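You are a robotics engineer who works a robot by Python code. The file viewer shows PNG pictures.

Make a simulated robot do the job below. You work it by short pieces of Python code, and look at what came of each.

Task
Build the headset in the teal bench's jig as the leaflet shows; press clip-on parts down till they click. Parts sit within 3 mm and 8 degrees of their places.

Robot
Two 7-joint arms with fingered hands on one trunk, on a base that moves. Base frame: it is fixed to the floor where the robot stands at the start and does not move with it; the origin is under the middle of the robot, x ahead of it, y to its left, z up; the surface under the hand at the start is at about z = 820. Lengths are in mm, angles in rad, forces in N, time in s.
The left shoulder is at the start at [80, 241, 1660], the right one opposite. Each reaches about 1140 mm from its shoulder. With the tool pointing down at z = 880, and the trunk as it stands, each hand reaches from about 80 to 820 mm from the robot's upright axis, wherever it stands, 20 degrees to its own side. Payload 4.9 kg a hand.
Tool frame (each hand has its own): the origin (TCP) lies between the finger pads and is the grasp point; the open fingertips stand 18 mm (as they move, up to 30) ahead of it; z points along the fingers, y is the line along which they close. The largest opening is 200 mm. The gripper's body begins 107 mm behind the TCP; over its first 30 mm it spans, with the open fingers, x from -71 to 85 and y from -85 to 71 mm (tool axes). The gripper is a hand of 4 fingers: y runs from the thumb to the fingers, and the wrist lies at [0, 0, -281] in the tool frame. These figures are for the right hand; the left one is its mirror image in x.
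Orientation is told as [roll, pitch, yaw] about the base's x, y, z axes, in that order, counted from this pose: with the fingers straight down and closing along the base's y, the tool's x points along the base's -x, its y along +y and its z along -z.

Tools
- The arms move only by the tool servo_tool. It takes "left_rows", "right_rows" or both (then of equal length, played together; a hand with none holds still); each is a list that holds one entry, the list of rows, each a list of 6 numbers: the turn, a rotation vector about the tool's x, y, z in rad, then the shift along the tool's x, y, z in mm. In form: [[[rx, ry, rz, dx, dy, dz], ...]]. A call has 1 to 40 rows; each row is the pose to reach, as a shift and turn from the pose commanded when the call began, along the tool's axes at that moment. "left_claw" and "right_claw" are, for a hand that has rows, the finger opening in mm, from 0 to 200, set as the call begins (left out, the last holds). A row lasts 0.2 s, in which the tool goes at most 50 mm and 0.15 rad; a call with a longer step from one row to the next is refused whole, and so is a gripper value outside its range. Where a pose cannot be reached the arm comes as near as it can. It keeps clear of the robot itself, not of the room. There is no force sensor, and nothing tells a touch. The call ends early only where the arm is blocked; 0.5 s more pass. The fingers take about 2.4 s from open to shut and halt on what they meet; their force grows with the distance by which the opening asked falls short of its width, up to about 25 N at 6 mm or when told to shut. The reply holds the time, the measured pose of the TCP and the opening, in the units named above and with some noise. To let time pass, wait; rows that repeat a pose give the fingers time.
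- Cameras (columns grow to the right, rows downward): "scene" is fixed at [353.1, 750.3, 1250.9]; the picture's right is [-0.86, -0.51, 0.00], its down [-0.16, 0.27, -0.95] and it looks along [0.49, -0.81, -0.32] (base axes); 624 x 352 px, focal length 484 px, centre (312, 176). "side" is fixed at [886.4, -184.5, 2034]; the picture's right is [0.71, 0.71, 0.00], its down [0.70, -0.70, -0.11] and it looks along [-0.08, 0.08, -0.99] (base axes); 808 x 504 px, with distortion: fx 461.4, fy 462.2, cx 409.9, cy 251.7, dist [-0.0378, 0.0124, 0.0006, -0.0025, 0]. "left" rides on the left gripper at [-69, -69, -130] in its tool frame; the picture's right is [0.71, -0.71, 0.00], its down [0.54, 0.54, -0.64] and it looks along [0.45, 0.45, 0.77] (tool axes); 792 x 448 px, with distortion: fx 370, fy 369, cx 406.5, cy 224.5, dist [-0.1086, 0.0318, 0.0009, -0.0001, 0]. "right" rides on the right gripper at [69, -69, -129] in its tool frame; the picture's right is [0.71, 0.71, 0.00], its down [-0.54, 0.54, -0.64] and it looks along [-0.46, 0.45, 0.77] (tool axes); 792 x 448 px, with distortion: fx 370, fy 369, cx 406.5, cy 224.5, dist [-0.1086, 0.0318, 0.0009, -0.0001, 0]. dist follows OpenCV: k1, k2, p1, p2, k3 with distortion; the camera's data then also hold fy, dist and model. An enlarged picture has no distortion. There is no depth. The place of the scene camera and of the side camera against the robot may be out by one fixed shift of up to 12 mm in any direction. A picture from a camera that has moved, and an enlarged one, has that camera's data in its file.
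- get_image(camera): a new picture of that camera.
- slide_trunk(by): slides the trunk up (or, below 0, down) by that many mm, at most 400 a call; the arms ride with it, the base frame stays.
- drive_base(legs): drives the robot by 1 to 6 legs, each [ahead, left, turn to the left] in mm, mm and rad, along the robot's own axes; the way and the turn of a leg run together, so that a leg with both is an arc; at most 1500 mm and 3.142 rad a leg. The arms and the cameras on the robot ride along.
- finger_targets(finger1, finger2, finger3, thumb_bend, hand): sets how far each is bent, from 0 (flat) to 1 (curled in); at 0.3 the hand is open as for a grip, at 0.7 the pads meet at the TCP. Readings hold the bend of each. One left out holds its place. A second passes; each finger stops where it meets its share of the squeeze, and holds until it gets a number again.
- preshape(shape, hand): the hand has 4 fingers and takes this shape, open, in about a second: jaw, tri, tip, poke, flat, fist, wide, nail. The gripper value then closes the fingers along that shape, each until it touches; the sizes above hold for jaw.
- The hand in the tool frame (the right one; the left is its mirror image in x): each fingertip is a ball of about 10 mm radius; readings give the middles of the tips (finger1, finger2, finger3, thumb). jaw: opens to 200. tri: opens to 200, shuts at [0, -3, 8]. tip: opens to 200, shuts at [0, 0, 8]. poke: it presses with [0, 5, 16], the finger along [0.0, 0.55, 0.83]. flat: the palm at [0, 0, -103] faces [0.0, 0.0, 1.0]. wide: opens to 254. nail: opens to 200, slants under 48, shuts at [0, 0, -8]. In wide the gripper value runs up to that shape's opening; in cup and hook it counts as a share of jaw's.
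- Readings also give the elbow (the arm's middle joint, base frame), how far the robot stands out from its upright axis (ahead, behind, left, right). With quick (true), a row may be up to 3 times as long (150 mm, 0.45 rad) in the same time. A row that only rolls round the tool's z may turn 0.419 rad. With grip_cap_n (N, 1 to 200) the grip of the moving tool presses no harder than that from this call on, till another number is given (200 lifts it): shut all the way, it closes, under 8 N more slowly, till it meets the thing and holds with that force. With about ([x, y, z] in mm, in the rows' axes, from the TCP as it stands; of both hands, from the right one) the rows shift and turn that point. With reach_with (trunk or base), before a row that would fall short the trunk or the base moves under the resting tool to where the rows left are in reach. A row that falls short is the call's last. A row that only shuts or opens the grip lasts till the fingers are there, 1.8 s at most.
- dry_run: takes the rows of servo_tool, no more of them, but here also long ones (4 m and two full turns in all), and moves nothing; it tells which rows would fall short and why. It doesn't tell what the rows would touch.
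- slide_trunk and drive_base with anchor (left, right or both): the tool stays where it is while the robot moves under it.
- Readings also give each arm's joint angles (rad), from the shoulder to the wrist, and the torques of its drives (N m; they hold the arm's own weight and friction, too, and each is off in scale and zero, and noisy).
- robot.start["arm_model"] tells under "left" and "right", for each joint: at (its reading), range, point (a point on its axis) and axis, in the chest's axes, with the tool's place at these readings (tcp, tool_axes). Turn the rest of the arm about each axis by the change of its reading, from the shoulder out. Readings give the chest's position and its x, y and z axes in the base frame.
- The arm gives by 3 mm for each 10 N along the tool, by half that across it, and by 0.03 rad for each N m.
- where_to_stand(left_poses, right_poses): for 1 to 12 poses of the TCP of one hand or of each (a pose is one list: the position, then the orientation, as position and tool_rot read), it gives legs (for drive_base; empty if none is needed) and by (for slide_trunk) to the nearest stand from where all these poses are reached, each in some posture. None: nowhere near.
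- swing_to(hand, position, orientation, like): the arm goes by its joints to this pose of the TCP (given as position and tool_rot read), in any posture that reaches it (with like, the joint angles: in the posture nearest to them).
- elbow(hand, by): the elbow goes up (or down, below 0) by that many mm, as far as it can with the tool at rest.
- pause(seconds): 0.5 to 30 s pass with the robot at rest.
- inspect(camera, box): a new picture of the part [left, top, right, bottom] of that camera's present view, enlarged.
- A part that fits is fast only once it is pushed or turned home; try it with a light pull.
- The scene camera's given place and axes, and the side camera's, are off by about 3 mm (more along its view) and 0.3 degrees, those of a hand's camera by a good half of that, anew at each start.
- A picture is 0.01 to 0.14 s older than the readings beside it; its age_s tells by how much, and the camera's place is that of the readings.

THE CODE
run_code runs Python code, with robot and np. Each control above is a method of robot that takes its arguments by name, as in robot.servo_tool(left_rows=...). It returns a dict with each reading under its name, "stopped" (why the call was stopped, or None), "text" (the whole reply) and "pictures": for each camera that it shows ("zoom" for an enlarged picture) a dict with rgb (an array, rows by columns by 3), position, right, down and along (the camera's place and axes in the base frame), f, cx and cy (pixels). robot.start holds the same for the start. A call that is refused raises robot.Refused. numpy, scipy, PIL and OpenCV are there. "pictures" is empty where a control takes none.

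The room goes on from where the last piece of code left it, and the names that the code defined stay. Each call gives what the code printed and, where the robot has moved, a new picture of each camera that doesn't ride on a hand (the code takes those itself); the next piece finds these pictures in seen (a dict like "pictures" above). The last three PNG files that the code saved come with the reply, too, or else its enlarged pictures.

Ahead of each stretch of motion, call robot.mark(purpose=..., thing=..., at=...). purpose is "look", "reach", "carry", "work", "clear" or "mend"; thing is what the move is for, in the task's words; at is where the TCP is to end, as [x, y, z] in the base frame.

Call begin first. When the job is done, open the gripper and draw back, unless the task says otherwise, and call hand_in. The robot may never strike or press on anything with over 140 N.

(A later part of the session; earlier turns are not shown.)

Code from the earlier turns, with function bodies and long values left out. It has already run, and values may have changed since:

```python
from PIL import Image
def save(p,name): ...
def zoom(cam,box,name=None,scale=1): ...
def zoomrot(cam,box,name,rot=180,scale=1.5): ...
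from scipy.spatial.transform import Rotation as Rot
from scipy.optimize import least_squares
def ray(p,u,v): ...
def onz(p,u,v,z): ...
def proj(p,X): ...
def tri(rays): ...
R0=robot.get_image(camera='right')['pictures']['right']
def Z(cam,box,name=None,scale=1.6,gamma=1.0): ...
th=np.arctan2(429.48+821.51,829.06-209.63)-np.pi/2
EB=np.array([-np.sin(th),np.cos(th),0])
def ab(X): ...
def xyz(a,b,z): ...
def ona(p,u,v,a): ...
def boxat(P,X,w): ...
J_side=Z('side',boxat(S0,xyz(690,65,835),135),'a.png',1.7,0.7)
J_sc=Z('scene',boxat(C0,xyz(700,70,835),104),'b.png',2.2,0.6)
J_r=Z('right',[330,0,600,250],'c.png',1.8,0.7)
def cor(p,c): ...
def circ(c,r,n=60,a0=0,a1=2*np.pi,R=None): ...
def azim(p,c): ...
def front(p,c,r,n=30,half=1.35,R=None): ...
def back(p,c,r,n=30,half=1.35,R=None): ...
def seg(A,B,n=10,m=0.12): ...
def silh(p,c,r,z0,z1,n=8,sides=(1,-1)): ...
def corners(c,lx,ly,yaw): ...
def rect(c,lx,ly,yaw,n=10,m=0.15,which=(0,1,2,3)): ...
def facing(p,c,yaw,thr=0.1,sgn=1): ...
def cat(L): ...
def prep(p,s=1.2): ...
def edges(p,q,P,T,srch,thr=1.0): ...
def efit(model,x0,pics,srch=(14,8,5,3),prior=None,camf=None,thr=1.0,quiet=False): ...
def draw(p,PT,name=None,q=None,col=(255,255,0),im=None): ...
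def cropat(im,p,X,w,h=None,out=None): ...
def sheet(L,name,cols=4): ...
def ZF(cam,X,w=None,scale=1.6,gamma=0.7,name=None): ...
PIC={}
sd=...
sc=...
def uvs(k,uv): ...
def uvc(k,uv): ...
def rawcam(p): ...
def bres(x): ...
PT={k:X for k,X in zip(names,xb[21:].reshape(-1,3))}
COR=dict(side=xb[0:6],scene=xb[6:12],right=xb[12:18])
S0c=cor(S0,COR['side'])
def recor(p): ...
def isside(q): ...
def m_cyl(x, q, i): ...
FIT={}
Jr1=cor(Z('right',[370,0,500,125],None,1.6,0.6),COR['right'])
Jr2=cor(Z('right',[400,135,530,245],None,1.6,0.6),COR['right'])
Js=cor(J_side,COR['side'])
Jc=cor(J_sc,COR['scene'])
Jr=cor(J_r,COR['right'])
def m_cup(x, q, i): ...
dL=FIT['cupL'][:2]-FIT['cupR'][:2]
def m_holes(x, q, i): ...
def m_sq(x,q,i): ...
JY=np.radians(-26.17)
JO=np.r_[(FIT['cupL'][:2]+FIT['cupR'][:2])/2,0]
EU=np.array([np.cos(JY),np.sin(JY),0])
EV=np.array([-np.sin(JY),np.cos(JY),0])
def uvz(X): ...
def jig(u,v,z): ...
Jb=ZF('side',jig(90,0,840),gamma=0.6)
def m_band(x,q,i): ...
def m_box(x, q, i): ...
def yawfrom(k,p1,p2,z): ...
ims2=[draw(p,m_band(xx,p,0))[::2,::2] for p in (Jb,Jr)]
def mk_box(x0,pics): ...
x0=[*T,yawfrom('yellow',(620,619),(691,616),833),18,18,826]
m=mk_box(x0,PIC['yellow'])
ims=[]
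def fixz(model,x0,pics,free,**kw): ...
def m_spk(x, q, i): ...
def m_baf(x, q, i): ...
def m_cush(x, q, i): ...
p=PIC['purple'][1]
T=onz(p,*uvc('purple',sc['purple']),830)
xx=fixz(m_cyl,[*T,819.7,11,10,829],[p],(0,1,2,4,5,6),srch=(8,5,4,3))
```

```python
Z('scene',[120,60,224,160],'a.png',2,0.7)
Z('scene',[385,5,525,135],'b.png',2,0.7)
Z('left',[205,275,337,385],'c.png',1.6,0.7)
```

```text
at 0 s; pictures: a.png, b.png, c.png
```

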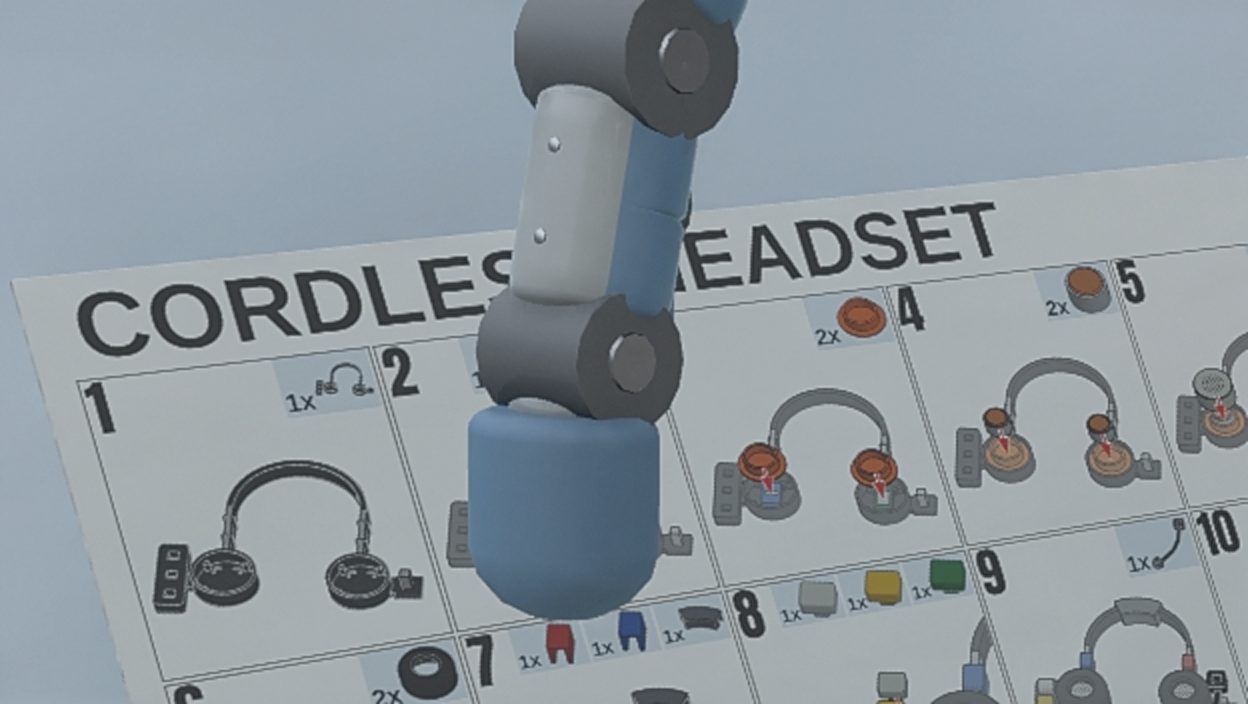

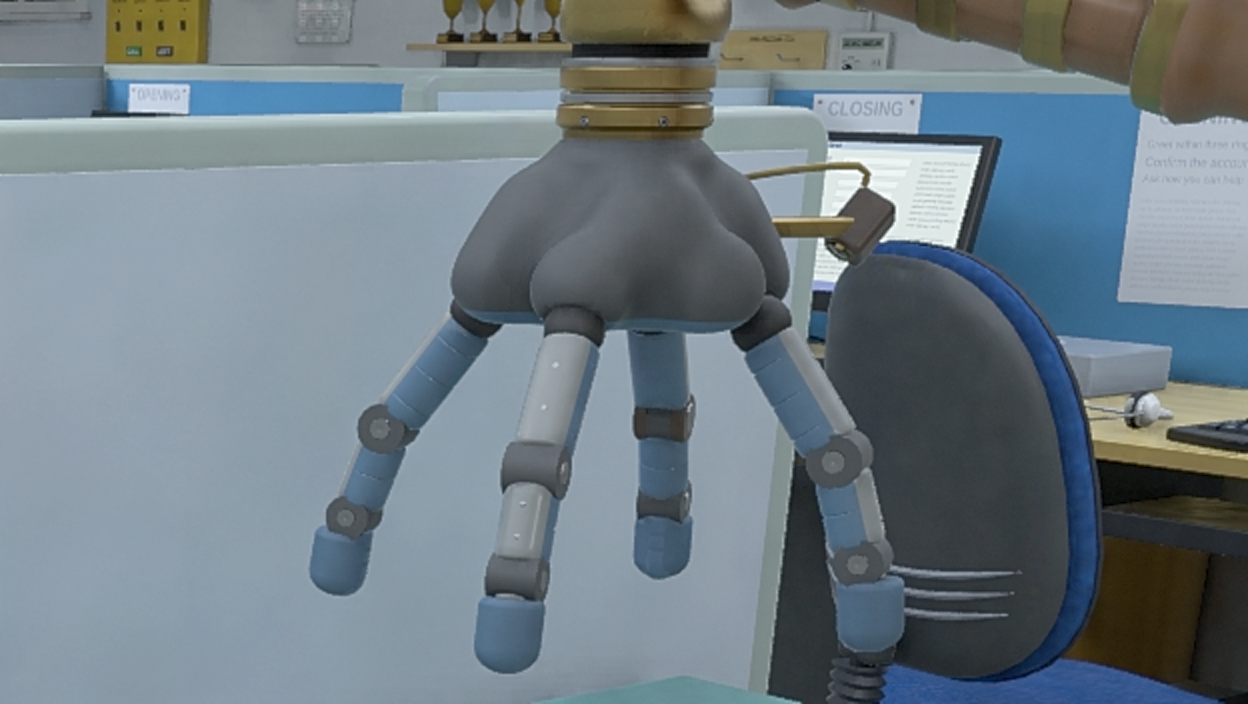

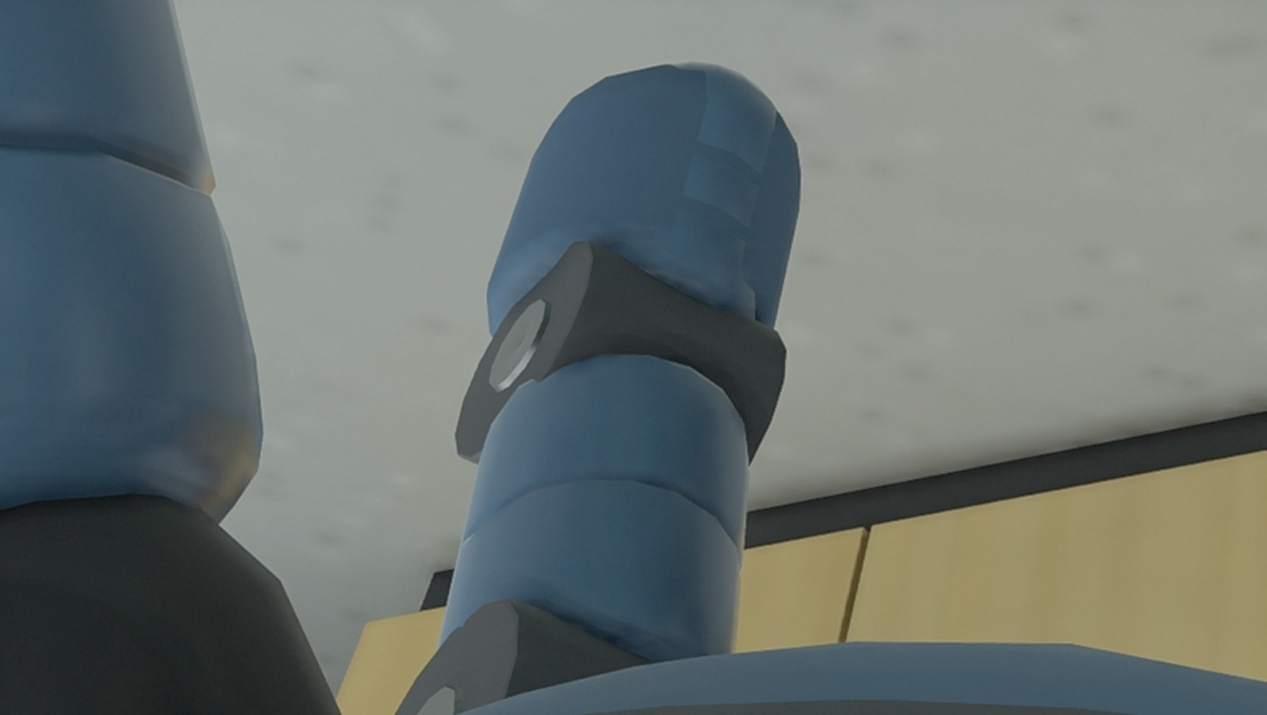

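```python
p1=cor(Z('scene',[230,180,624,352],'a.png',2,0.6),COR['scene'])
p2=Z('left',[500,0,792,220],'b.png',1.6,0.6)
p3=cor(Z('side',[0,0,420,262],'c.png',1.6,0.7),COR['side'])
```

```text
at 0 s; pictures: a.png, b.png, c.png
```

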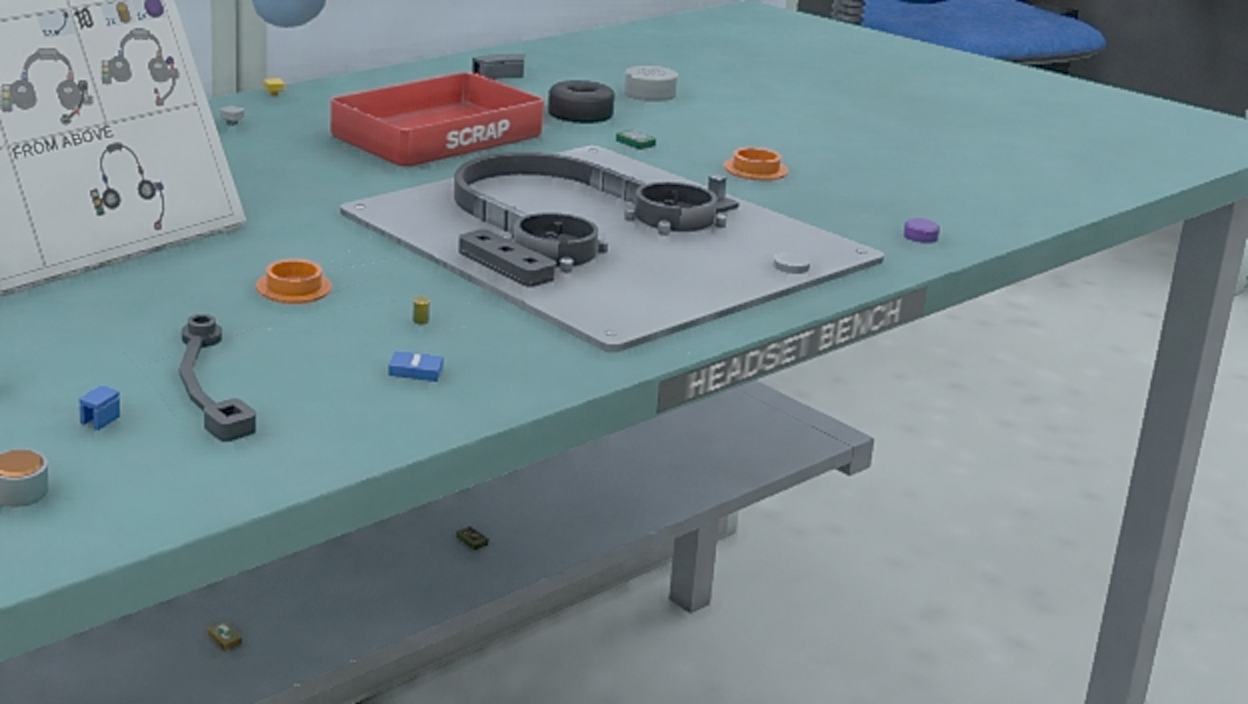

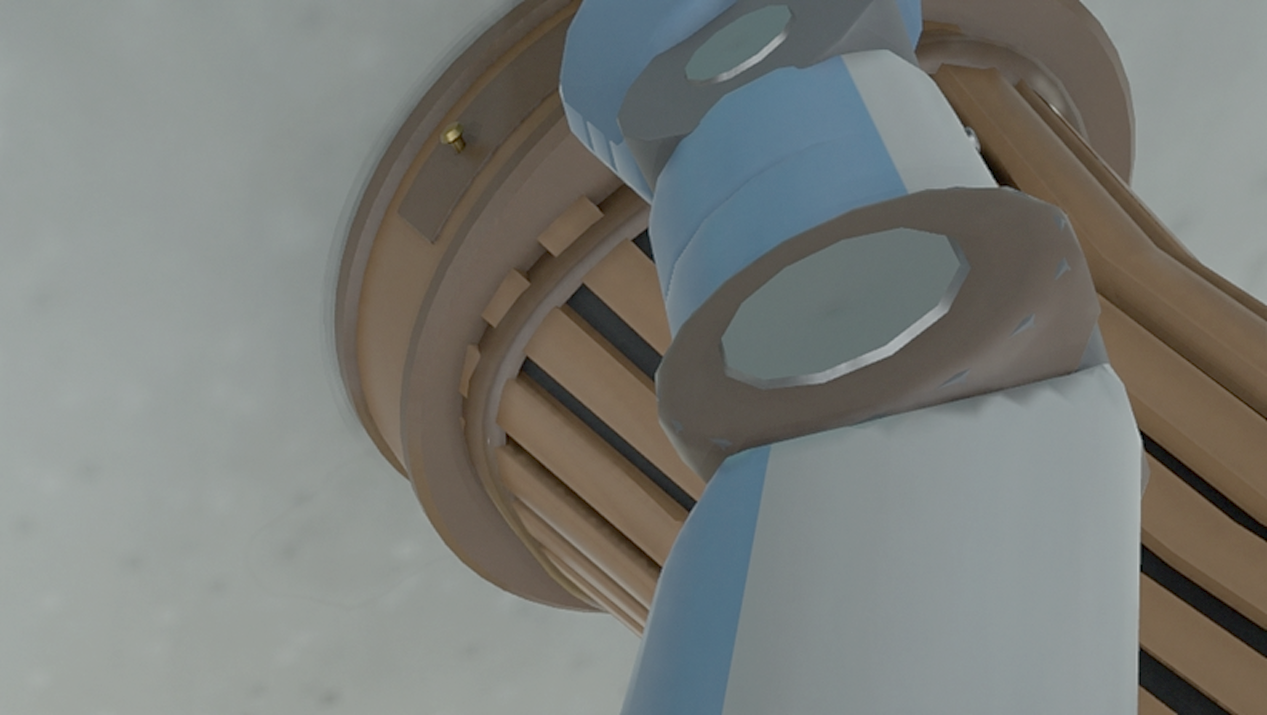

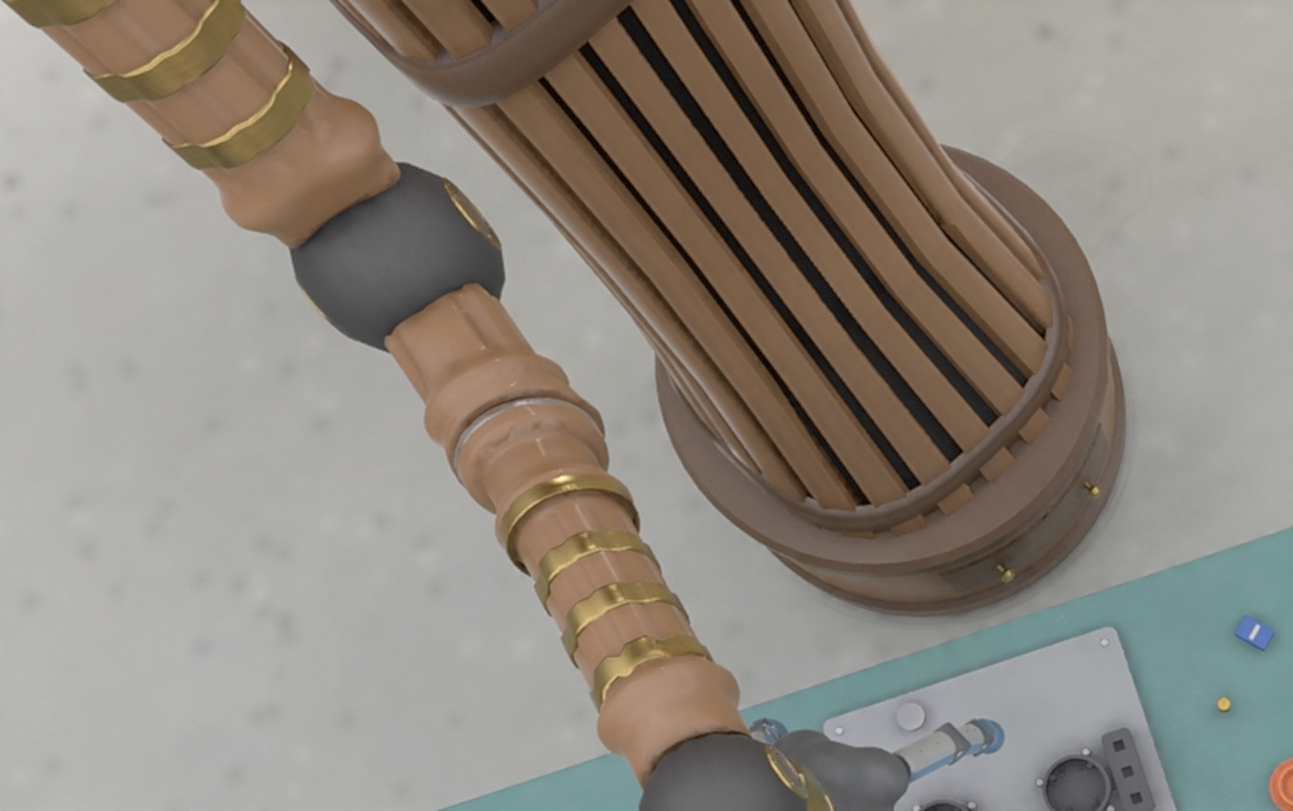

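```python
def silr(p,u,v):
    o,d=ray(p,u,v); t=-(o[:2]@d[:2])/(d[:2]@d[:2]); X=o+d*t; return np.linalg.norm(X[:2]).round(),X[2].round()
for uv in [(330,2),(400,68),(445,106),(540,213),(600,288),(652,350),(850,2),(880,62),(945,150)]: print(uv,silr(p3,*uv))
def onb(p,u,v,b):
    o,d=ray(p,u,v); return o+d*(b-o@EB)/(d@EB)
print('leg foot',ab(onz(p1,692,612,0)),'shelf corner',ab(onb(p1,872,440,-610)))
print('tray',ab(tri([ray(p1,542,97),ray(S0c,305,358)])[0]),[ab(onz(S0c,*uv,856)) for uv in [(305,358),(364,336),(377,374),(318,399)]])
AM=robot.start['arm_model']
def fk(h,q,full=False):
    m=AM[h]; R=np.eye(3); t=np.zeros(3); P=[]
    for i in range(7):
        p=np.array(m['point'][i]); a=np.array(m['axis'][i]); a=a/np.linalg.norm(a)
        P.append(R@p+t); Ri=Rot.from_rotvec(a*(q[i]-m['at'][i])).as_matrix()
        t=t+R@(p-Ri@p); R=R@Ri
    T=R@np.array(m['tcp'])+t; A=R@np.array(m['tool_axes']).T
    return (T,A,np.array(P)) if full else (T,A)
RD=np.diag([-1.,1,-1])
def rpy2R(r): return Rot.from_euler('xyz',r).as_matrix()@RD
def R2rpy(R): return Rot.from_matrix(R@RD).as_euler('xyz')
def Rz(a): return Rot.from_rotvec([0,0,a]).as_matrix()
st=robot.start
for h in ('left','right'):
    T,A,P=fk(h,st[h+'_joint angles'],True); CA=np.array(st['chest axes']).T; print(CA@T+st['chest position'],st[h+'_position'])
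    m=AM[h]; best=max((np.linalg.norm(fk(h,[0,0,0,e,0,0,0],True)[2][5]-fk(h,[0,0,0,e,0,0,0],True)[2][1]),e) for e in np.linspace(.03,1,50)); print(best)
print(fk('left',np.zeros(7),True))
print(fk('right',np.zeros(7),True))
```

```text
(330, 2) (np.float64(190.0), np.float64(1150.0))
(400, 68) (np.float64(188.0), np.float64(1075.0))
(445, 106) (np.float64(185.0), np.float64(1023.0))
(540, 213) (np.float64(191.0), np.float64(873.0))
(600, 288) (np.float64(202.0), np.float64(749.0))
(652, 350) (np.float64(210.0), np.float64(623.0))
(850, 2) (np.float64(144.0), np.float64(878.0))
(880, 62) (np.float64(147.0), np.float64(791.0))
(945, 150) (np.float64(173.0), np.float64(631.0))
leg foot [1134.43 -592.64    0.  ] shelf corner [ 920.98 -610.    355.04]
tray [924.87 -65.38 855.66] [array([924.85, -65.3 , 856.  ]), array([920.2 ,  91.24, 856.  ]), array([1019.33,   93.01,  856.  ]), array([1030.52,  -64.54,  856.  ])]
[ 708.49  325.14 1135.23] [714.9, 324.2, 1133.3]
(np.float64(864.0773273109107), np.float64(0.1883673469387755))
[ 642.14 -334.57 1030.7 ] [648.1, -333.9, 1029.1]
(np.float64(863.9422360394705), np.float64(0.1883673469387755))
(array([   77.71,   241.  , -1140.3 ]), array([[-0.,  1.,  0.],
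       [ 1.,  0.,  0.],
       [ 0.,  0., -1.]]), array([[  72.3 ,  241.  ,  110.8 ],
       [  72.8 ,  241.  ,    0.5 ],
       [  73.35,  241.01, -133.72],
       [ 116.13,  240.98, -446.59],
       [  75.31,  240.98, -578.82],
       [  76.52,  240.94, -859.59],
       [  76.79,  240.95, -929.59]]))
(array([   77.66,  -241.02, -1140.15]), array([[ 0.,  1.,  0.],
       [ 1., -0.,  0.],
       [ 0.,  0., -1.]]), array([[  72.3 , -240.9 ,  110.8 ],
       [  72.8 , -240.9 ,    0.5 ],
       [  73.41, -240.91, -133.7 ],
       [ 116.15, -240.9 , -446.5 ],
       [  75.26, -240.91, -578.74],
       [  76.49, -240.94, -859.45],
       [  76.75, -240.95, -929.45]]))
at 0 s; pictures: none, as the robot has not moved
```

```python
src2=r'''
def P2R(P): return Rot.from_rotvec([P[3],P[4],0]).as_matrix()@Rz(P[5])@RD
def R2P(pos,R,yaw0=0):
    z=-R[:,2]; ax=np.cross([0,0,1.],z); s=np.linalg.norm(ax); t=ax/s*np.arctan2(s,z[2]) if s>1e-9 else np.zeros(3)
    M=Rot.from_rotvec(t).as_matrix().T@R@RD; y=np.arctan2(M[1,0],M[0,0]); y=yaw0+(y-yaw0+np.pi)%(2*np.pi)-np.pi
    return np.r_[pos,t[0],t[1],y]
def meas(h,r=None):
    r=r or LAST[0]; return R2P(np.array(r[h+'_position']),rpy2R(r[h+'_tool_rot']),CMD[h][5] if h in CMD else 0)
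def pose(X,yaw,tilt=(0,0)): return np.r_[np.array(X,float),tilt[0],tilt[1],yaw]
def up(P,dz): P=np.array(P,float); P[2]+=dz; return P
def dense(P0,wps):
    """wps: (pose, speed mm/row, blend mm)"""
    K=[np.array(P0,float)]+[np.array(w[0],float) for w in wps]; out=[K[0]]; V=[wps[0][1]]
    def line(A,B,v):
        for t in np.linspace(0,1,41)[1:]: out.append(A+(B-A)*t); V.append(v)
    cur=K[0]
    for i,w in enumerate(wps):
        B=K[i+1]; bl=w[2] if len(w)>2 and i+1<len(wps) else 0
        if bl>0:
            C=K[i+2]; l1=np.linalg.norm((B-cur)[:3])+1e-9; l2=np.linalg.norm((C-B)[:3])+1e-9
            A1=B+(cur-B)*min(1,bl/l1); C1=B+(C-B)*min(0.75 if i+2<len(wps) else 0.9,bl/l2); line(cur,A1,w[1])
            for t in np.linspace(0,1,41)[1:]: out.append((1-t)**2*A1+2*t*(1-t)*B+t*t*C1); V.append(w[1]*(1-t)+wps[i+1][1]*t)
            cur=C1
        else: line(cur,B,w[1]); cur=B
    return np.array(out),np.array(V)
def timed(P0,wps,n=None,acc=22.):
    D,V=dense(P0,wps); d=np.diff(D,axis=0); ds=np.maximum(np.linalg.norm(d[:,:3],axis=1),np.linalg.norm(d[:,3:],axis=1)*47/0.14)+1e-9
    v=V.astype(float).copy(); v[0]=v[-1]=min(4,v[0],v[-1])
    for i in range(1,len(v)): v[i]=min(v[i],np.sqrt(v[i-1]**2+2*acc*ds[i-1]))
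    for i in range(len(v)-2,-1,-1): v[i]=min(v[i],np.sqrt(v[i+1]**2+2*acc*ds[i]))
    T=np.r_[0,np.cumsum(2*ds/(v[1:]+v[:-1]))]; n=max(n or 1,int(np.ceil(T[-1]-1e-6)))
    tt=np.arange(1,n+1)/n*T[-1]
    return np.array([np.interp(tt,T,D[:,k]) for k in range(6)]).T
def torows(P0,L):
    R0=P2R(P0)
    return [[[float(v) for v in np.r_[Rot.from_matrix(R0.T@P2R(P)).as_rotvec(),R0.T@(P[:3]-P0[:3])]] for P in L]]
def note(r,hs=('left','right')):
    LAST[0]=r; LOG.append((r['t'],{h:CMD[h].copy() for h in CMD},{k:v for k,v in r.items() if k not in('pictures','text')}))
    if r.get('stopped'): print('STOPPED',r['stopped'])
    for h in hs:
        M=meas(h,r); e=M-CMD[h]
        print('t%.1f'%r['t'],h,'abz',ab(M[:3]),'yaw %.1f'%np.degrees(M[5]),'err',e[:3],(e[3:]*1000).round(0),'w',r[h+'_width'],'q',np.array(r[h+'_joint angles']),'chest z',r['chest position'][2])
def go(left=None,right=None,lc=None,rc=None,dry=False,hold=0,**kw):
    W={h:w for h,w in (('left',left),('right',right)) if w is not None}
    L={h:(timed(CMD[h],w) if len(w) else CMD[h][None]) for h,w in W.items()}; n=max(len(l) for l in L.values())
    sy=kw.pop('stretch',True)
    for h in L:
        if len(L[h])<n: L[h]=timed(CMD[h],W[h],n) if (sy and len(W[h])) else np.r_[L[h],np.repeat(L[h][-1:],n-len(L[h]),0)]
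        if hold: L[h]=np.r_[L[h],np.repeat(L[h][-1:],hold,0)]
    a={h+'_rows':torows(CMD[h],L[h]) for h in L}
    if dry:
        r=robot.dry_run(**a); print(n,'rows;',r['text']); return L
    if lc is not None: a['left_claw']=float(lc)
    if rc is not None: a['right_claw']=float(rc)
    r=robot.servo_tool(**a,**kw)
    for h in L: CMD[h]=L[h][-1].copy()
    note(r,list(L)); return r
def mv(h,wps,claw=None,**kw):
    return go(**{h:wps,h[0]+'c':claw},**kw)
def mark(purpose,thing,P): robot.mark(purpose=purpose,thing=thing,at=[round(float(v),1) for v in P[:3]])
def shape(h,s):
    r=robot.preshape(shape=s,hand=h); note(r,[h]); print(r[h+'_fingertips'],r[h+'_bend']); return r
'''
exec(src2); open('tmp/motion.py','w').write(src2)
CMD={};LAST=[robot.start];LOG=[]
for h in ('left','right'): CMD[h]=np.r_[robot.start[h+'_position'],0,0,0]
STAND=xyz(310,150,0); HD=th-np.radians(10); print(STAND,HD)
def torob(P): # pose after the drive -> pose now
    Q=np.array(P,float); Q[:3]=Rz(-HD)@(Q[:3]-STAND); Q[5]-=HD; return Q
yB=FIT['board'][3]; yA=FIT['battery'][3]
print(np.degrees([yB,yA]))
PR=torob(pose([*FIT['board'][:2],1000],yB)); PL=torob(pose([*FIT['battery'][:2],1000],yA)); print(PR,PL)
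go(left=[(PL,47)],right=[(PR,47)],dry=True);
```

```text
[344.37  -3.13   0.  ] -0.6342944894511764
[-26.68  15.88]
[ 595.22 -172.05 1000.      0.      0.      0.17] [ 286.95  207.82 1000.      0.      0.      0.91]
12 rows; every row is in reach
left fingertips at the last pose, as now bent (base frame): [[352.0, 296.0, 993.0], [198.0, 276.0, 992.0], [217.0, 122.0, 992.0], [372.0, 141.0, 993.0]]
right fingertips at the last pose, as now bent (base frame): [[486.0, -191.0, 992.0], [575.0, -65.0, 992.0], [701.0, -154.0, 992.0], [612.0, -281.0, 992.0]]
at 0 s; pictures: scene, side
```

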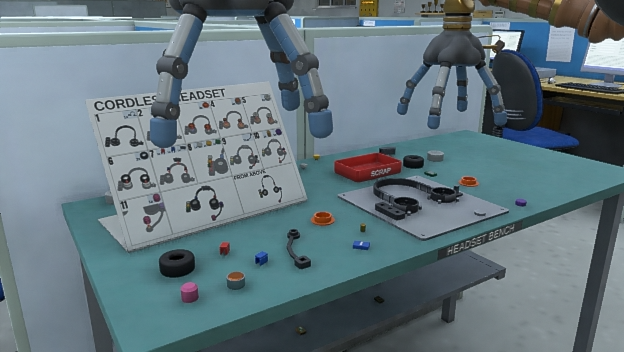

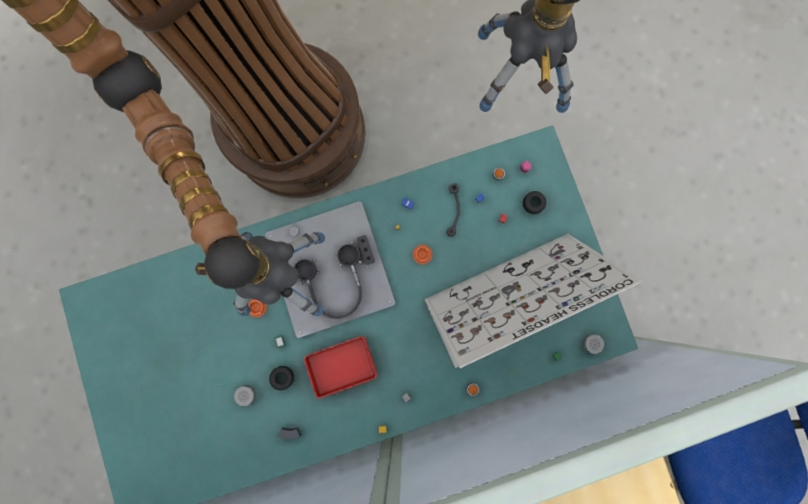

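```python
for z in (1000,1075,1150):
    print(z,[onz(p3,*uv,z)[:2].round() for uv in [(400,68),(440,100),(470,106),(520,90),(570,55),(630,3)]])
for z in (250,300,350):
    print('ring',z,[onz(p3,*uv,z)[:2].round() for uv in [(740,470),(800,518),(860,533),(930,515),(1000,462),(1060,370),(1055,285)]])
    print('plinth',z,[onz(p3,*uv,z)[:2].round() for uv in [(658,370),(720,510),(850,565),(1000,510),(1105,350),(1060,215),(950,146)]])
```

```text
1000 [array([ -69., -189.]), array([ -27., -184.]), array([  -7., -171.]), array([  11., -134.]), array([ 17., -87.]), array([ 18., -24.])]
1075 [array([   0., -188.]), array([  40., -184.]), array([  58., -172.]), array([  75., -138.]), array([ 80., -94.]), array([ 81., -35.])]
1150 [array([  70., -188.]), array([ 106., -184.]), array([ 124., -173.]), array([ 139., -142.]), array([ 144., -101.]), array([144., -47.])]
ring 250 [array([ -24., -245.]), array([  80., -234.]), array([ 150., -192.]), array([ 197., -110.]), array([211.,   5.]), array([176., 148.]), array([ 86., 226.])]
plinth 250 [array([-201., -230.]), array([  -2., -301.]), array([ 172., -230.]), array([258., -40.]), array([198., 210.]), array([ 20., 299.]), array([-156.,  262.])]
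ring 300 [array([   2., -244.]), array([ 103., -232.]), array([ 171., -192.]), array([ 217., -112.]), array([230.,  -1.]), array([196., 139.]), array([109., 214.])]
plinth 300 [array([-171., -228.]), array([  23., -297.]), array([ 192., -229.]), array([275., -44.]), array([218., 199.]), array([ 44., 285.]), array([-126.,  249.])]
ring 350 [array([  28., -242.]), array([ 125., -231.]), array([ 192., -191.]), array([ 236., -114.]), array([249.,  -6.]), array([216., 130.]), array([131., 203.])]
plinth 350 [array([-140., -227.]), array([  48., -294.]), array([ 212., -228.]), array([293., -49.]), array([237., 188.]), array([ 69., 272.]), array([-97., 237.])]
at 0 s; pictures: none, as the robot has not moved
```

```python
STAND=xyz(305,150,0)
PR=torob(pose([*FIT['board'][:2],1000],yB)); PL=torob(pose([*FIT['battery'][:2],1010],yA))
mark('reach','circuit board and battery',[*FIT['board'][:2],1000])
shape('right','tip'); shape('left','tip')
go(left=[(PL,47)],right=[(PR,47)],lc=34,rc=34)
r=LAST[0]; print(r['left_fingertips'],r['right_fingertips'],r['left_bend'],r['stands out'],r['left_elbow'])
Z('scene',[380,0,624,137],'a.png',2,0.7)
Z('left',[240,130,570,320],'b.png',1.6,0.7)
```

```text
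t0.9 right abz [ 728.74  -11.42 1029.3 ] yaw -0.1 err [-0.1  0.3  0.2] [ 0.  2. -2.] w 199.6 q [ 0.13  0.27  0.05  1.57 -0.01 -1.84 -1.75] chest z 1659.6
[[143.5, -0.2, -11.5], [-0.4, 109.2, 7.8], [-144.1, 0.2, -11.6], [0.1, -110.3, 8.4]] [0.0, 0.3, 0.0, 0.3]
t1.8 left abz [ 496.58  607.98 1133.5 ] yaw 0.0 err [-0.1  0.3  0.2] [-1.  2.  0.] w 200.1 q [ 0.08  0.48  0.08  1.53 -0.04 -2.    1.41] chest z 1659.6
[[-142.2, -0.3, -10.7], [-0.6, 109.8, 8.5], [143.3, -0.1, -11.8], [0.2, -110.0, 8.4]] [0.0, 0.3, 0.0, 0.3]
t7.1 left abz [ 169.29  315.93 1013.  ] yaw 52.2 err [ 0.02 -0.69  3.  ] [ 2.  6. -0.] w 33.7 q [-1.74  0.99  2.54  2.31 -0.5  -1.44  1.52] chest z 1661.2
t7.1 right abz [613.75 111.97 999.4 ] yaw 9.3 err [-0.45 -0.82 -0.6 ] [ 1.  1. -6.] w 34.2 q [-0.07  0.15 -0.08  1.65  0.01 -1.8  -1.59] chest z 1661.2
[[-142.2, -0.3, -10.7], [0.4, 26.5, 7.9], [146.0, 0.4, -13.1], [-0.2, -26.3, 7.7]] [[143.6, 0.1, -11.9], [0.1, 26.8, 8.1], [-145.0, 0.3, -11.3], [0.0, -26.9, 7.7]] [0.0, 0.63, 0.0, 0.63] [757.0, 300.0, 338.0, 326.0] [42.5, -111.3, 1383.3]
at 7 s; pictures: scene, side, a.png, b.png
```

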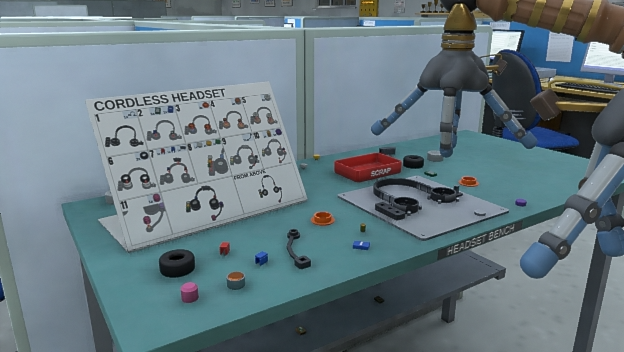

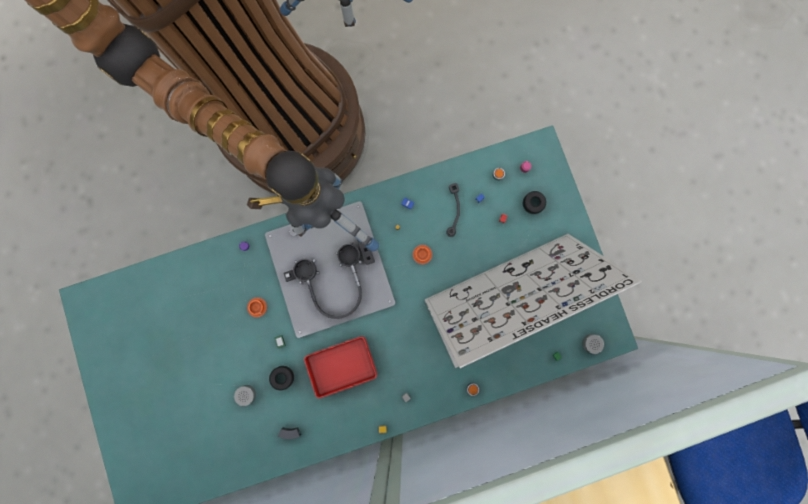

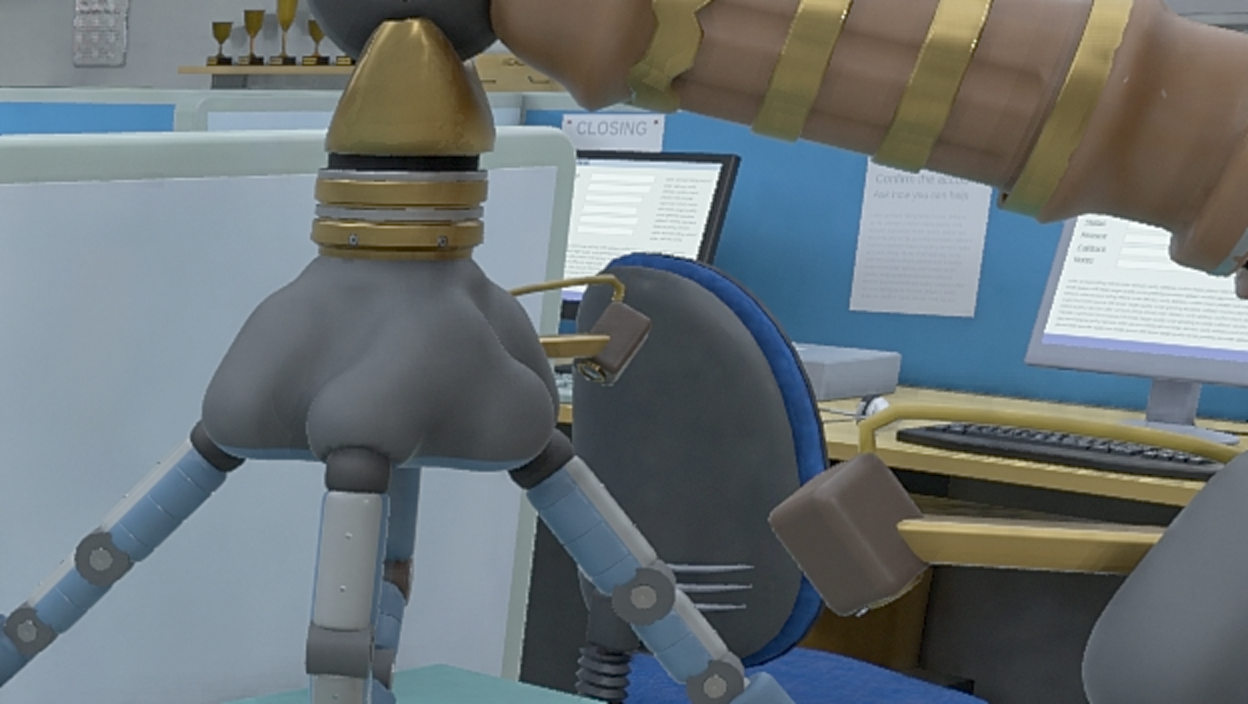

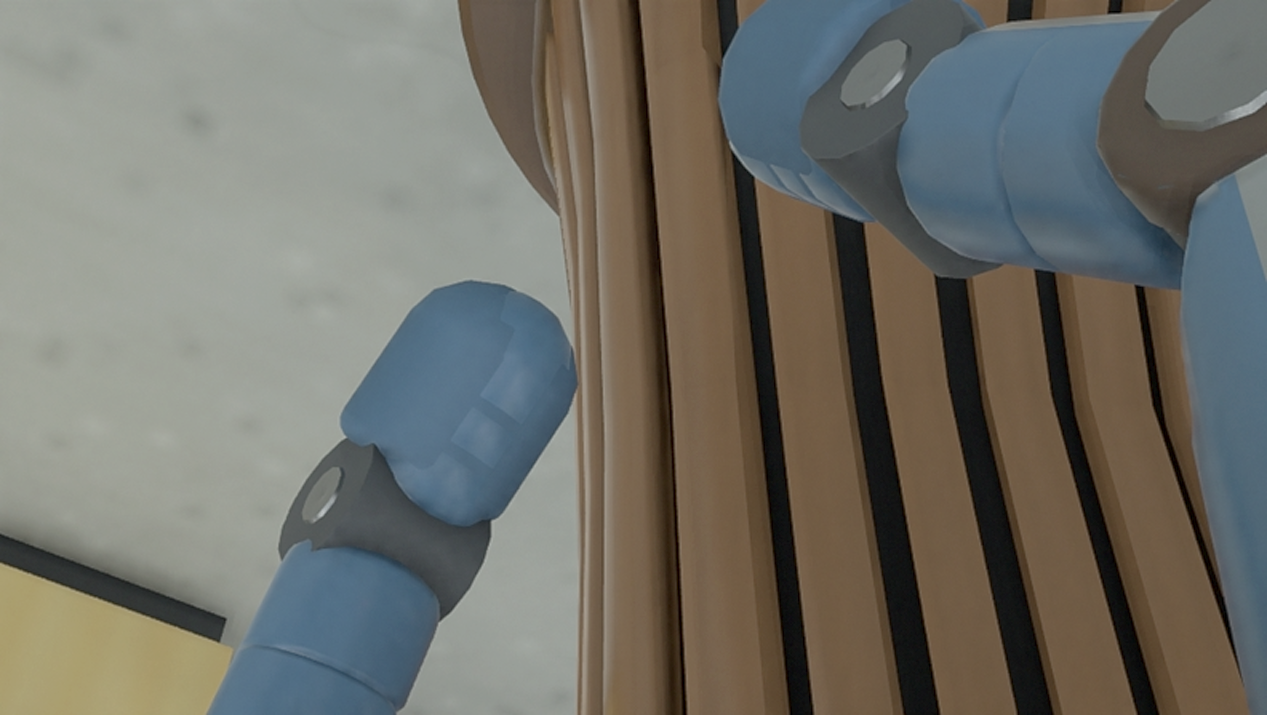

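```python
r=LAST[0]; print(r['text'])
def chest(r=None):
    r=r or LAST[0]; return np.array(r['chest position']),np.array(r['chest axes']).T
def ik(h,P,q0,ch=None,wq=None,qref=None):
    c,CA=ch or chest(); T=CA.T@(P[:3]-c); A=CA.T@P2R(P); lim=np.array(AM[h]['range']); qref=np.array(q0 if qref is None else qref,float); wq=np.ones(7) if wq is None else np.array(wq)
    def f(q):
        t,a=fk(h,q); return np.r_[t-T,300*Rot.from_matrix(a@A.T).as_rotvec(),0.5*wq*(q-qref)]
    s=least_squares(f,np.clip(q0,lim[:,0]+1e-3,lim[:,1]-1e-3),bounds=(lim[:,0],lim[:,1])); J=fk(h,s.x,True)[2]@CA.T+c
    return s.x,np.linalg.norm(s.fun[:6]),J
for j3 in (0,-0.3,-0.6,0.3,0.6):
    q,e,J=ik('left',CMD['left'],[0,-0.3,j3,2,0,-1.6,2.4],wq=[.01,.01,3,.01,.01,.01,.01]); print(j3,q,round(e,2),J[3])
```

```text
t: 7.1
left_position: [291.9, 208.0, 1013.0]
left_tool_rot: [0.006, 0.002, 0.911]
left_width: 33.7
left_shape: tip
left_bend: [0.0, 0.63, 0.0, 0.63]
left_fingertips: [[-142.2, -0.3, -10.7], [0.4, 26.5, 7.9], [146.0, 0.4, -13.1], [-0.2, -26.3, 7.7]]
left_joint angles: [-1.738, 0.986, 2.536, 2.311, -0.503, -1.438, 1.517]
left_joint torques: [-0.2, 15.55, -2.64, 7.87, -0.04, 0.42, -0.36]
left_elbow: [42.5, -111.3, 1383.3]
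right_position: [599.7, -172.0, 999.4]
right_tool_rot: [0.001, 0.001, 0.163]
right_width: 34.2
right_shape: tip
right_bend: [0.0, 0.64, 0.0, 0.63]
right_fingertips: [[143.6, 0.1, -11.9], [0.1, 26.8, 8.1], [-145.0, 0.3, -11.3], [0.0, -26.9, 7.7]]
right_joint angles: [-0.065, 0.155, -0.079, 1.653, 0.01, -1.805, -1.59]
right_joint torques: [0.24, 17.82, 3.11, 13.35, -0.04, -0.49, -0.2]
right_elbow: [186.7, -230.6, 1226.6]
left joints allow a turn about the tool's z of: [0.175, -0.175]
right joints allow a turn about the tool's z of: [4.712, -1.396]
trunk travel left (down, up): [-678.0, 162.0]
robot x, y, heading: [0.8, -0.0, -0.004]
stands out: [757.0, 300.0, 338.0, 326.0]
chest position: [4.0, -1.8, 1661.2]
chest axes: [[1.0, 0.0, -0.0024], [0.0, 1.0, 0.0009], [0.0024, -0.0009, 1.0]]
0 [-0.14 -0.55 -0.    2.29  0.   -1.75  2.62] 0.0 [-117.43  267.52 1257.71]
-0.3 [ 0.4  -0.59 -0.3   2.29 -0.17 -1.72  2.31] 0.0 [-117.24  144.06 1267.96]
-0.6 [ 1.26 -0.89 -0.6   2.29 -0.46 -1.51  1.66] 0.0 [  -1.37  -77.91 1353.38]
0.3 [-0.68 -0.59  0.3   2.29  0.17 -1.72  2.94] 0.0 [ -82.53  385.89 1268.22]
0.6 [-0.78 -0.61  0.35  2.29  0.2  -1.71  3.  ] 0.0 [ -71.82  407.4  1272.66]
at 7 s; pictures: none, as the robot has not moved
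```

```python
def swing(h,P,like):
    r=robot.swing_to(hand=h,position=[float(v) for v in P[:3]],orientation=[float(v) for v in R2rpy(P2R(P))],like=[float(v) for v in like])
    CMD[h]=np.array(P,float); note(r,[h]); print('elbow',r[h+'_elbow']); return r
yA=FIT['battery'][3]-np.pi
PL=torob(pose([*FIT['battery'][:2],990],yA))
q,e,J=ik('left',PL,[0,-0.3,0.15,2,0,-1.6,-0.4],wq=[.01,.01,3,.01,.01,.01,.01]); print(q,e,J[3])
mark('mend','left arm posture, for the battery',PL)
r=swing('left',PL,q); print(r['text'])
```

```text
[-0.41 -0.56  0.15  2.25  0.08 -1.69 -0.36] 8.144605224073861e-08 [-105.65  326.95 1260.77]
Traceback (most recent call last):
  File "code28", line 9, in <module>
    r=swing('left',PL,q); print(r['text'])
  File "code28", line 3, in swing
    r=robot.swing_to(hand=h,position=[float(v) for v in P[:3]],orientation=[float(v) for v in R2rpy(P2R(P))],like=[float(v) for v in like])
Refused: it found no way there; nothing moved
at 7 s; pictures: scene, side
```

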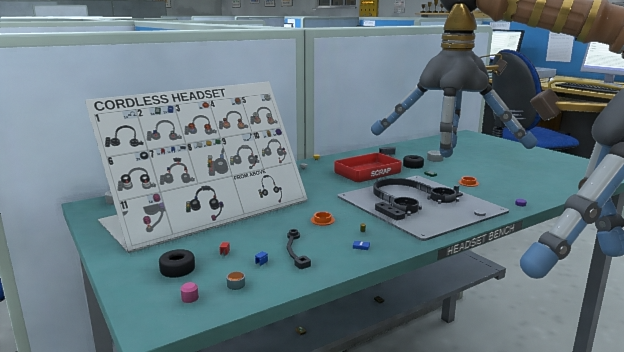

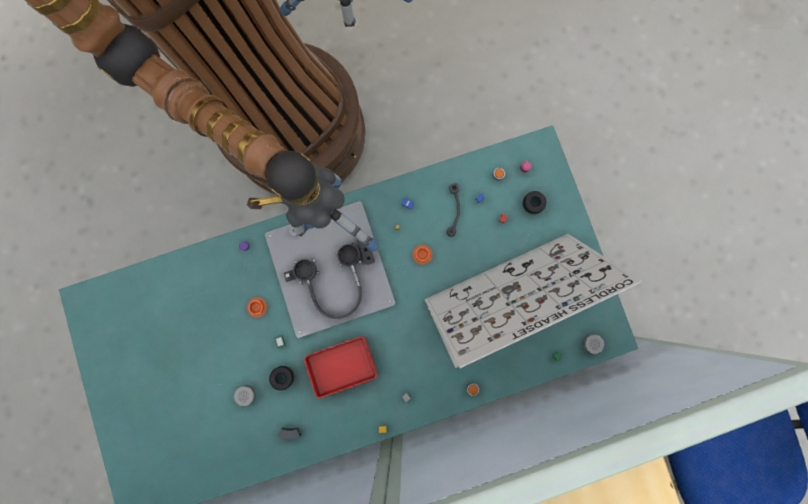

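```python
done=False
for dx,dy in ((40,20),(80,40),(120,70),(160,100)):
    for j3 in (0.2,0.4):
        P=PL.copy(); P[0]+=dx; P[1]+=dy
        q,e,J=ik('left',P,[0,-0.3,j3,2,0,-1.6,-0.4],wq=[.01,.01,3,.01,.01,.01,.01])
        try:
            r=swing('left',P,q); done=True; print(dx,dy,q); print(r['text']); break
        except robot.Refused as ex: print(dx,dy,j3,q,ex)
    if done: break
```

```text
40 20 0.2 [-0.36 -0.47  0.2   2.19  0.09 -1.73 -0.46] it found no way there; nothing moved
40 20 0.4 [-0.7  -0.52  0.4   2.19  0.2  -1.71 -0.28] it found no way there; nothing moved
80 40 0.2 [-0.25 -0.37  0.2   2.13  0.07 -1.77 -0.58] it found no way there; nothing moved
80 40 0.4 [-0.55 -0.4   0.4   2.13  0.16 -1.76 -0.45] it found no way there; nothing moved
t16.3 left abz [244.7  433.39 990.3 ] yaw -127.8 err [-0.28  1.11  0.3 ] [-2.  0. -1.] w 33.7 q [-0.14 -0.28  0.2   2.07  0.06 -1.79 -0.7 ] chest z 1659.2
elbow [-0.3, 260.4, 1219.4]
120 70 [-0.14 -0.27  0.2   2.05  0.05 -1.79 -0.7 ]
t: 16.3
left_position: [411.6, 279.8, 990.3]
left_tool_rot: [0.001, -0.002, -2.231]
left_width: 33.7
left_shape: tip
left_bend: [0.0, 0.63, 0.0, 0.63]
left_fingertips: [[-142.2, -0.3, -10.7], [0.4, 26.5, 7.9], [146.0, 0.4, -13.1], [-0.2, -26.3, 7.7]]
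left_joint angles: [-0.145, -0.279, 0.202, 2.073, 0.059, -1.794, -0.698]
left_joint torques: [-0.88, 6.8, 4.1, 10.14, -0.2, 0.4, -0.33]
left_elbow: [-0.3, 260.4, 1219.4]
right_position: [600.4, -172.8, 999.3]
right_tool_rot: [-0.001, 0.001, 0.163]
right_width: 34.2
right_shape: tip
right_bend: [0.0, 0.64, 0.0, 0.63]
right_fingertips: [[143.6, 0.1, -11.9], [0.1, 26.8, 8.1], [-145.0, 0.3, -11.3], [0.0, -26.9, 7.7]]
right_joint angles: [-0.066, 0.155, -0.079, 1.653, 0.01, -1.806, -1.59]
right_joint torques: [0.78, 17.1, 3.42, 13.24, -0.01, -0.42, -0.18]
right_elbow: [186.7, -230.6, 1226.6]
trunk travel left (down, up): [-678.0, 162.0]
robot x, y, heading: [0.8, -0.0, -0.004]
stands out: [757.0, 300.0, 411.0, 324.0]
chest position: [3.5, 0.7, 1659.2]
chest axes: [[1.0, 0.0, -0.0025], [0.0, 1.0, -0.0003], [0.0025, 0.0003, 1.0]]
at 16 s; pictures: scene, side
```

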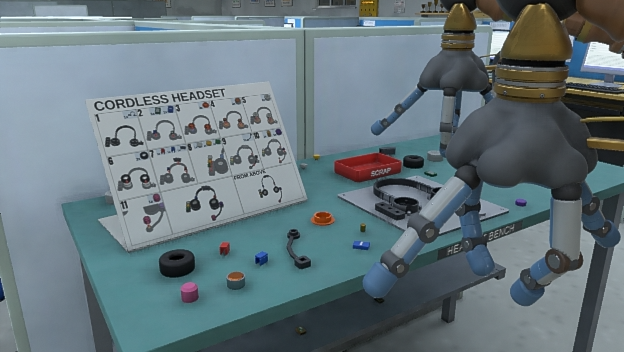

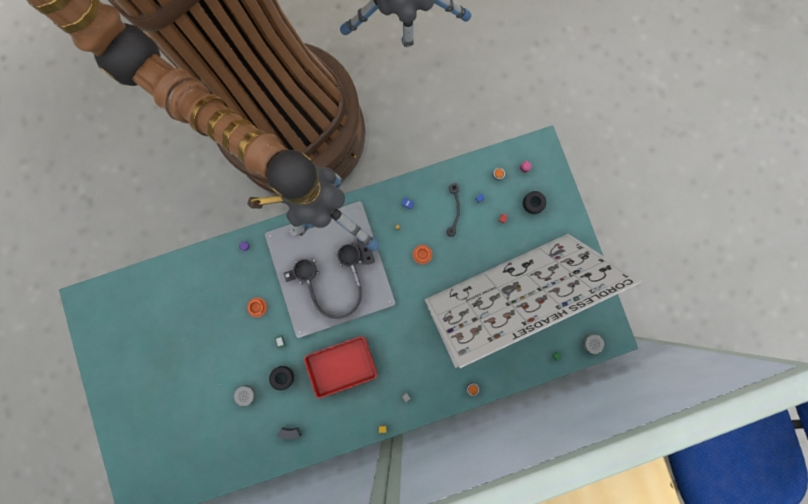

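```python
def drive(target,hd):
    x,y,h0=LAST[0]['robot x, y, heading']; t=hd-h0; d=Rz(-h0)@(np.array(target)-[x,y,0])
    k=t/2/np.tan(t/2) if abs(t)>1e-6 else 1.
    leg=[k*d[0]+t/2*d[1],-t/2*d[0]+k*d[1],t]; print('leg',leg)
    r=robot.drive_base(legs=[[float(v) for v in leg]])
    x1,y1,h1=r['robot x, y, heading']
    for h in CMD:
        P=CMD[h].copy(); P[:3]=Rz(h1-h0)@(P[:3]-[x,y,0])+[x1,y1,0]; P[5]+=h1-h0; P[3:5]=(Rz(h1-h0)@[P[3],P[4],0])[:2]; CMD[h]=P
    note(r); print('base',ab([x1,y1,0]),np.degrees(h1-th)); return r
mark('reach','circuit board',[*FIT['board'][:2],1000])
r=drive(xyz(300,150,0),HD)
```

```text
leg [np.float64(322.61592597252564), np.float64(108.00198419359533), np.float64(-0.6302944894511764)]
t19.0 left abz [747.32 363.01 991.3 ] yaw -163.4 err [-5.23 -2.46  1.3 ] [-3. -2. -4.] w 33.7 q [-0.14 -0.28  0.2   2.07  0.06 -1.79 -0.7 ] chest z 1660.5
t19.0 right abz [ 860.69 -110.68 1000.1 ] yaw -26.3 err [-7.09 -1.41  0.1 ] [ -2.  -0. -11.] w 34.2 q [-0.07  0.15 -0.08  1.66  0.01 -1.81 -1.59] chest z 1660.5
base [301.27 156.65   0.  ] -9.2382818636664
at 19 s; pictures: scene, side
```

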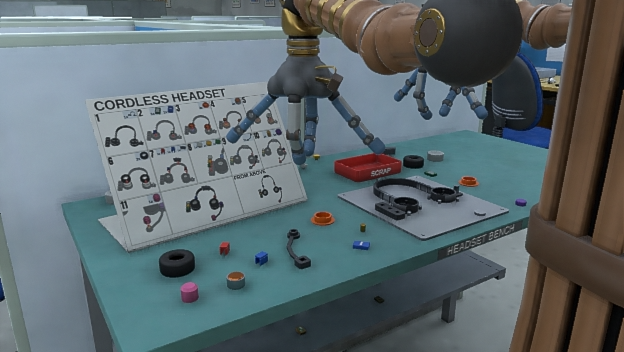

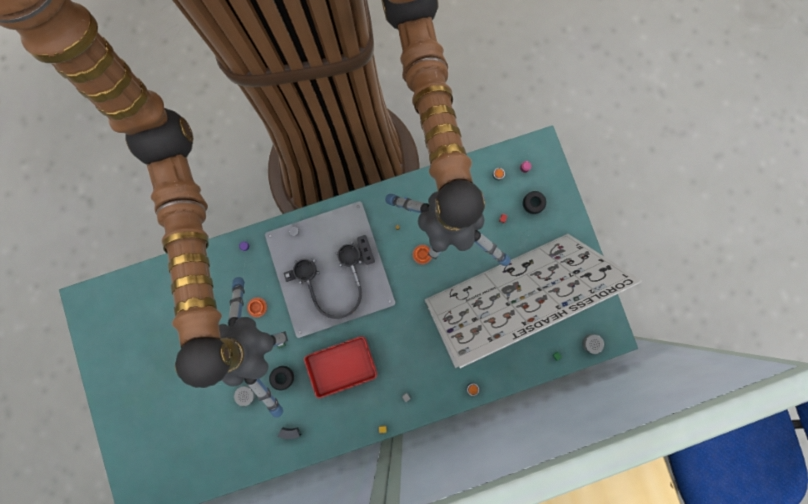

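```python
def sync(h):
    M=meas(h); CMD[h][:2]=M[:2]; CMD[h][5]=M[5]
for h in CMD: sync(h)
def camintool(p,h,r=None):
    M=meas(h,r); R=P2R(M); return R.T@(p['position']-M[:3]),R.T@np.array([p['right'],p['down'],p['along']]).T
R1=robot.get_image(camera='right')['pictures']['right']; L1=robot.get_image(camera='left')['pictures']['left']
with np.printoptions(precision=4):
    for p,h,r in ((R0,'right',robot.start),(R1,'right',None),(robot.start['pictures'].get('left',L1),'left',None)):
        a,b=camintool(p,h,r); print(a,b.T.ravel())
save(R1,'a.png'); save(L1,'b.png')
print(robot.start['pictures'].keys())
```

```text
[  69.6129  -70.8389 -127.161 ] [ 0.7089  0.7053  0.0003 -0.5395  0.5426 -0.6438 -0.4541  0.4562  0.7652]
[  67.8164  -70.424  -129.0273] [ 0.7098  0.7044 -0.0002 -0.5401  0.544  -0.6421 -0.4522  0.4559  0.7666]
[  28.9602 -262.2975 -271.5593] [-0.8798  0.4754 -0.0018 -0.3621 -0.6725 -0.6454 -0.308  -0.5671  0.7639]
dict_keys(['scene', 'right', 'left', 'side'])
at 19 s; pictures: a.png, b.png
```

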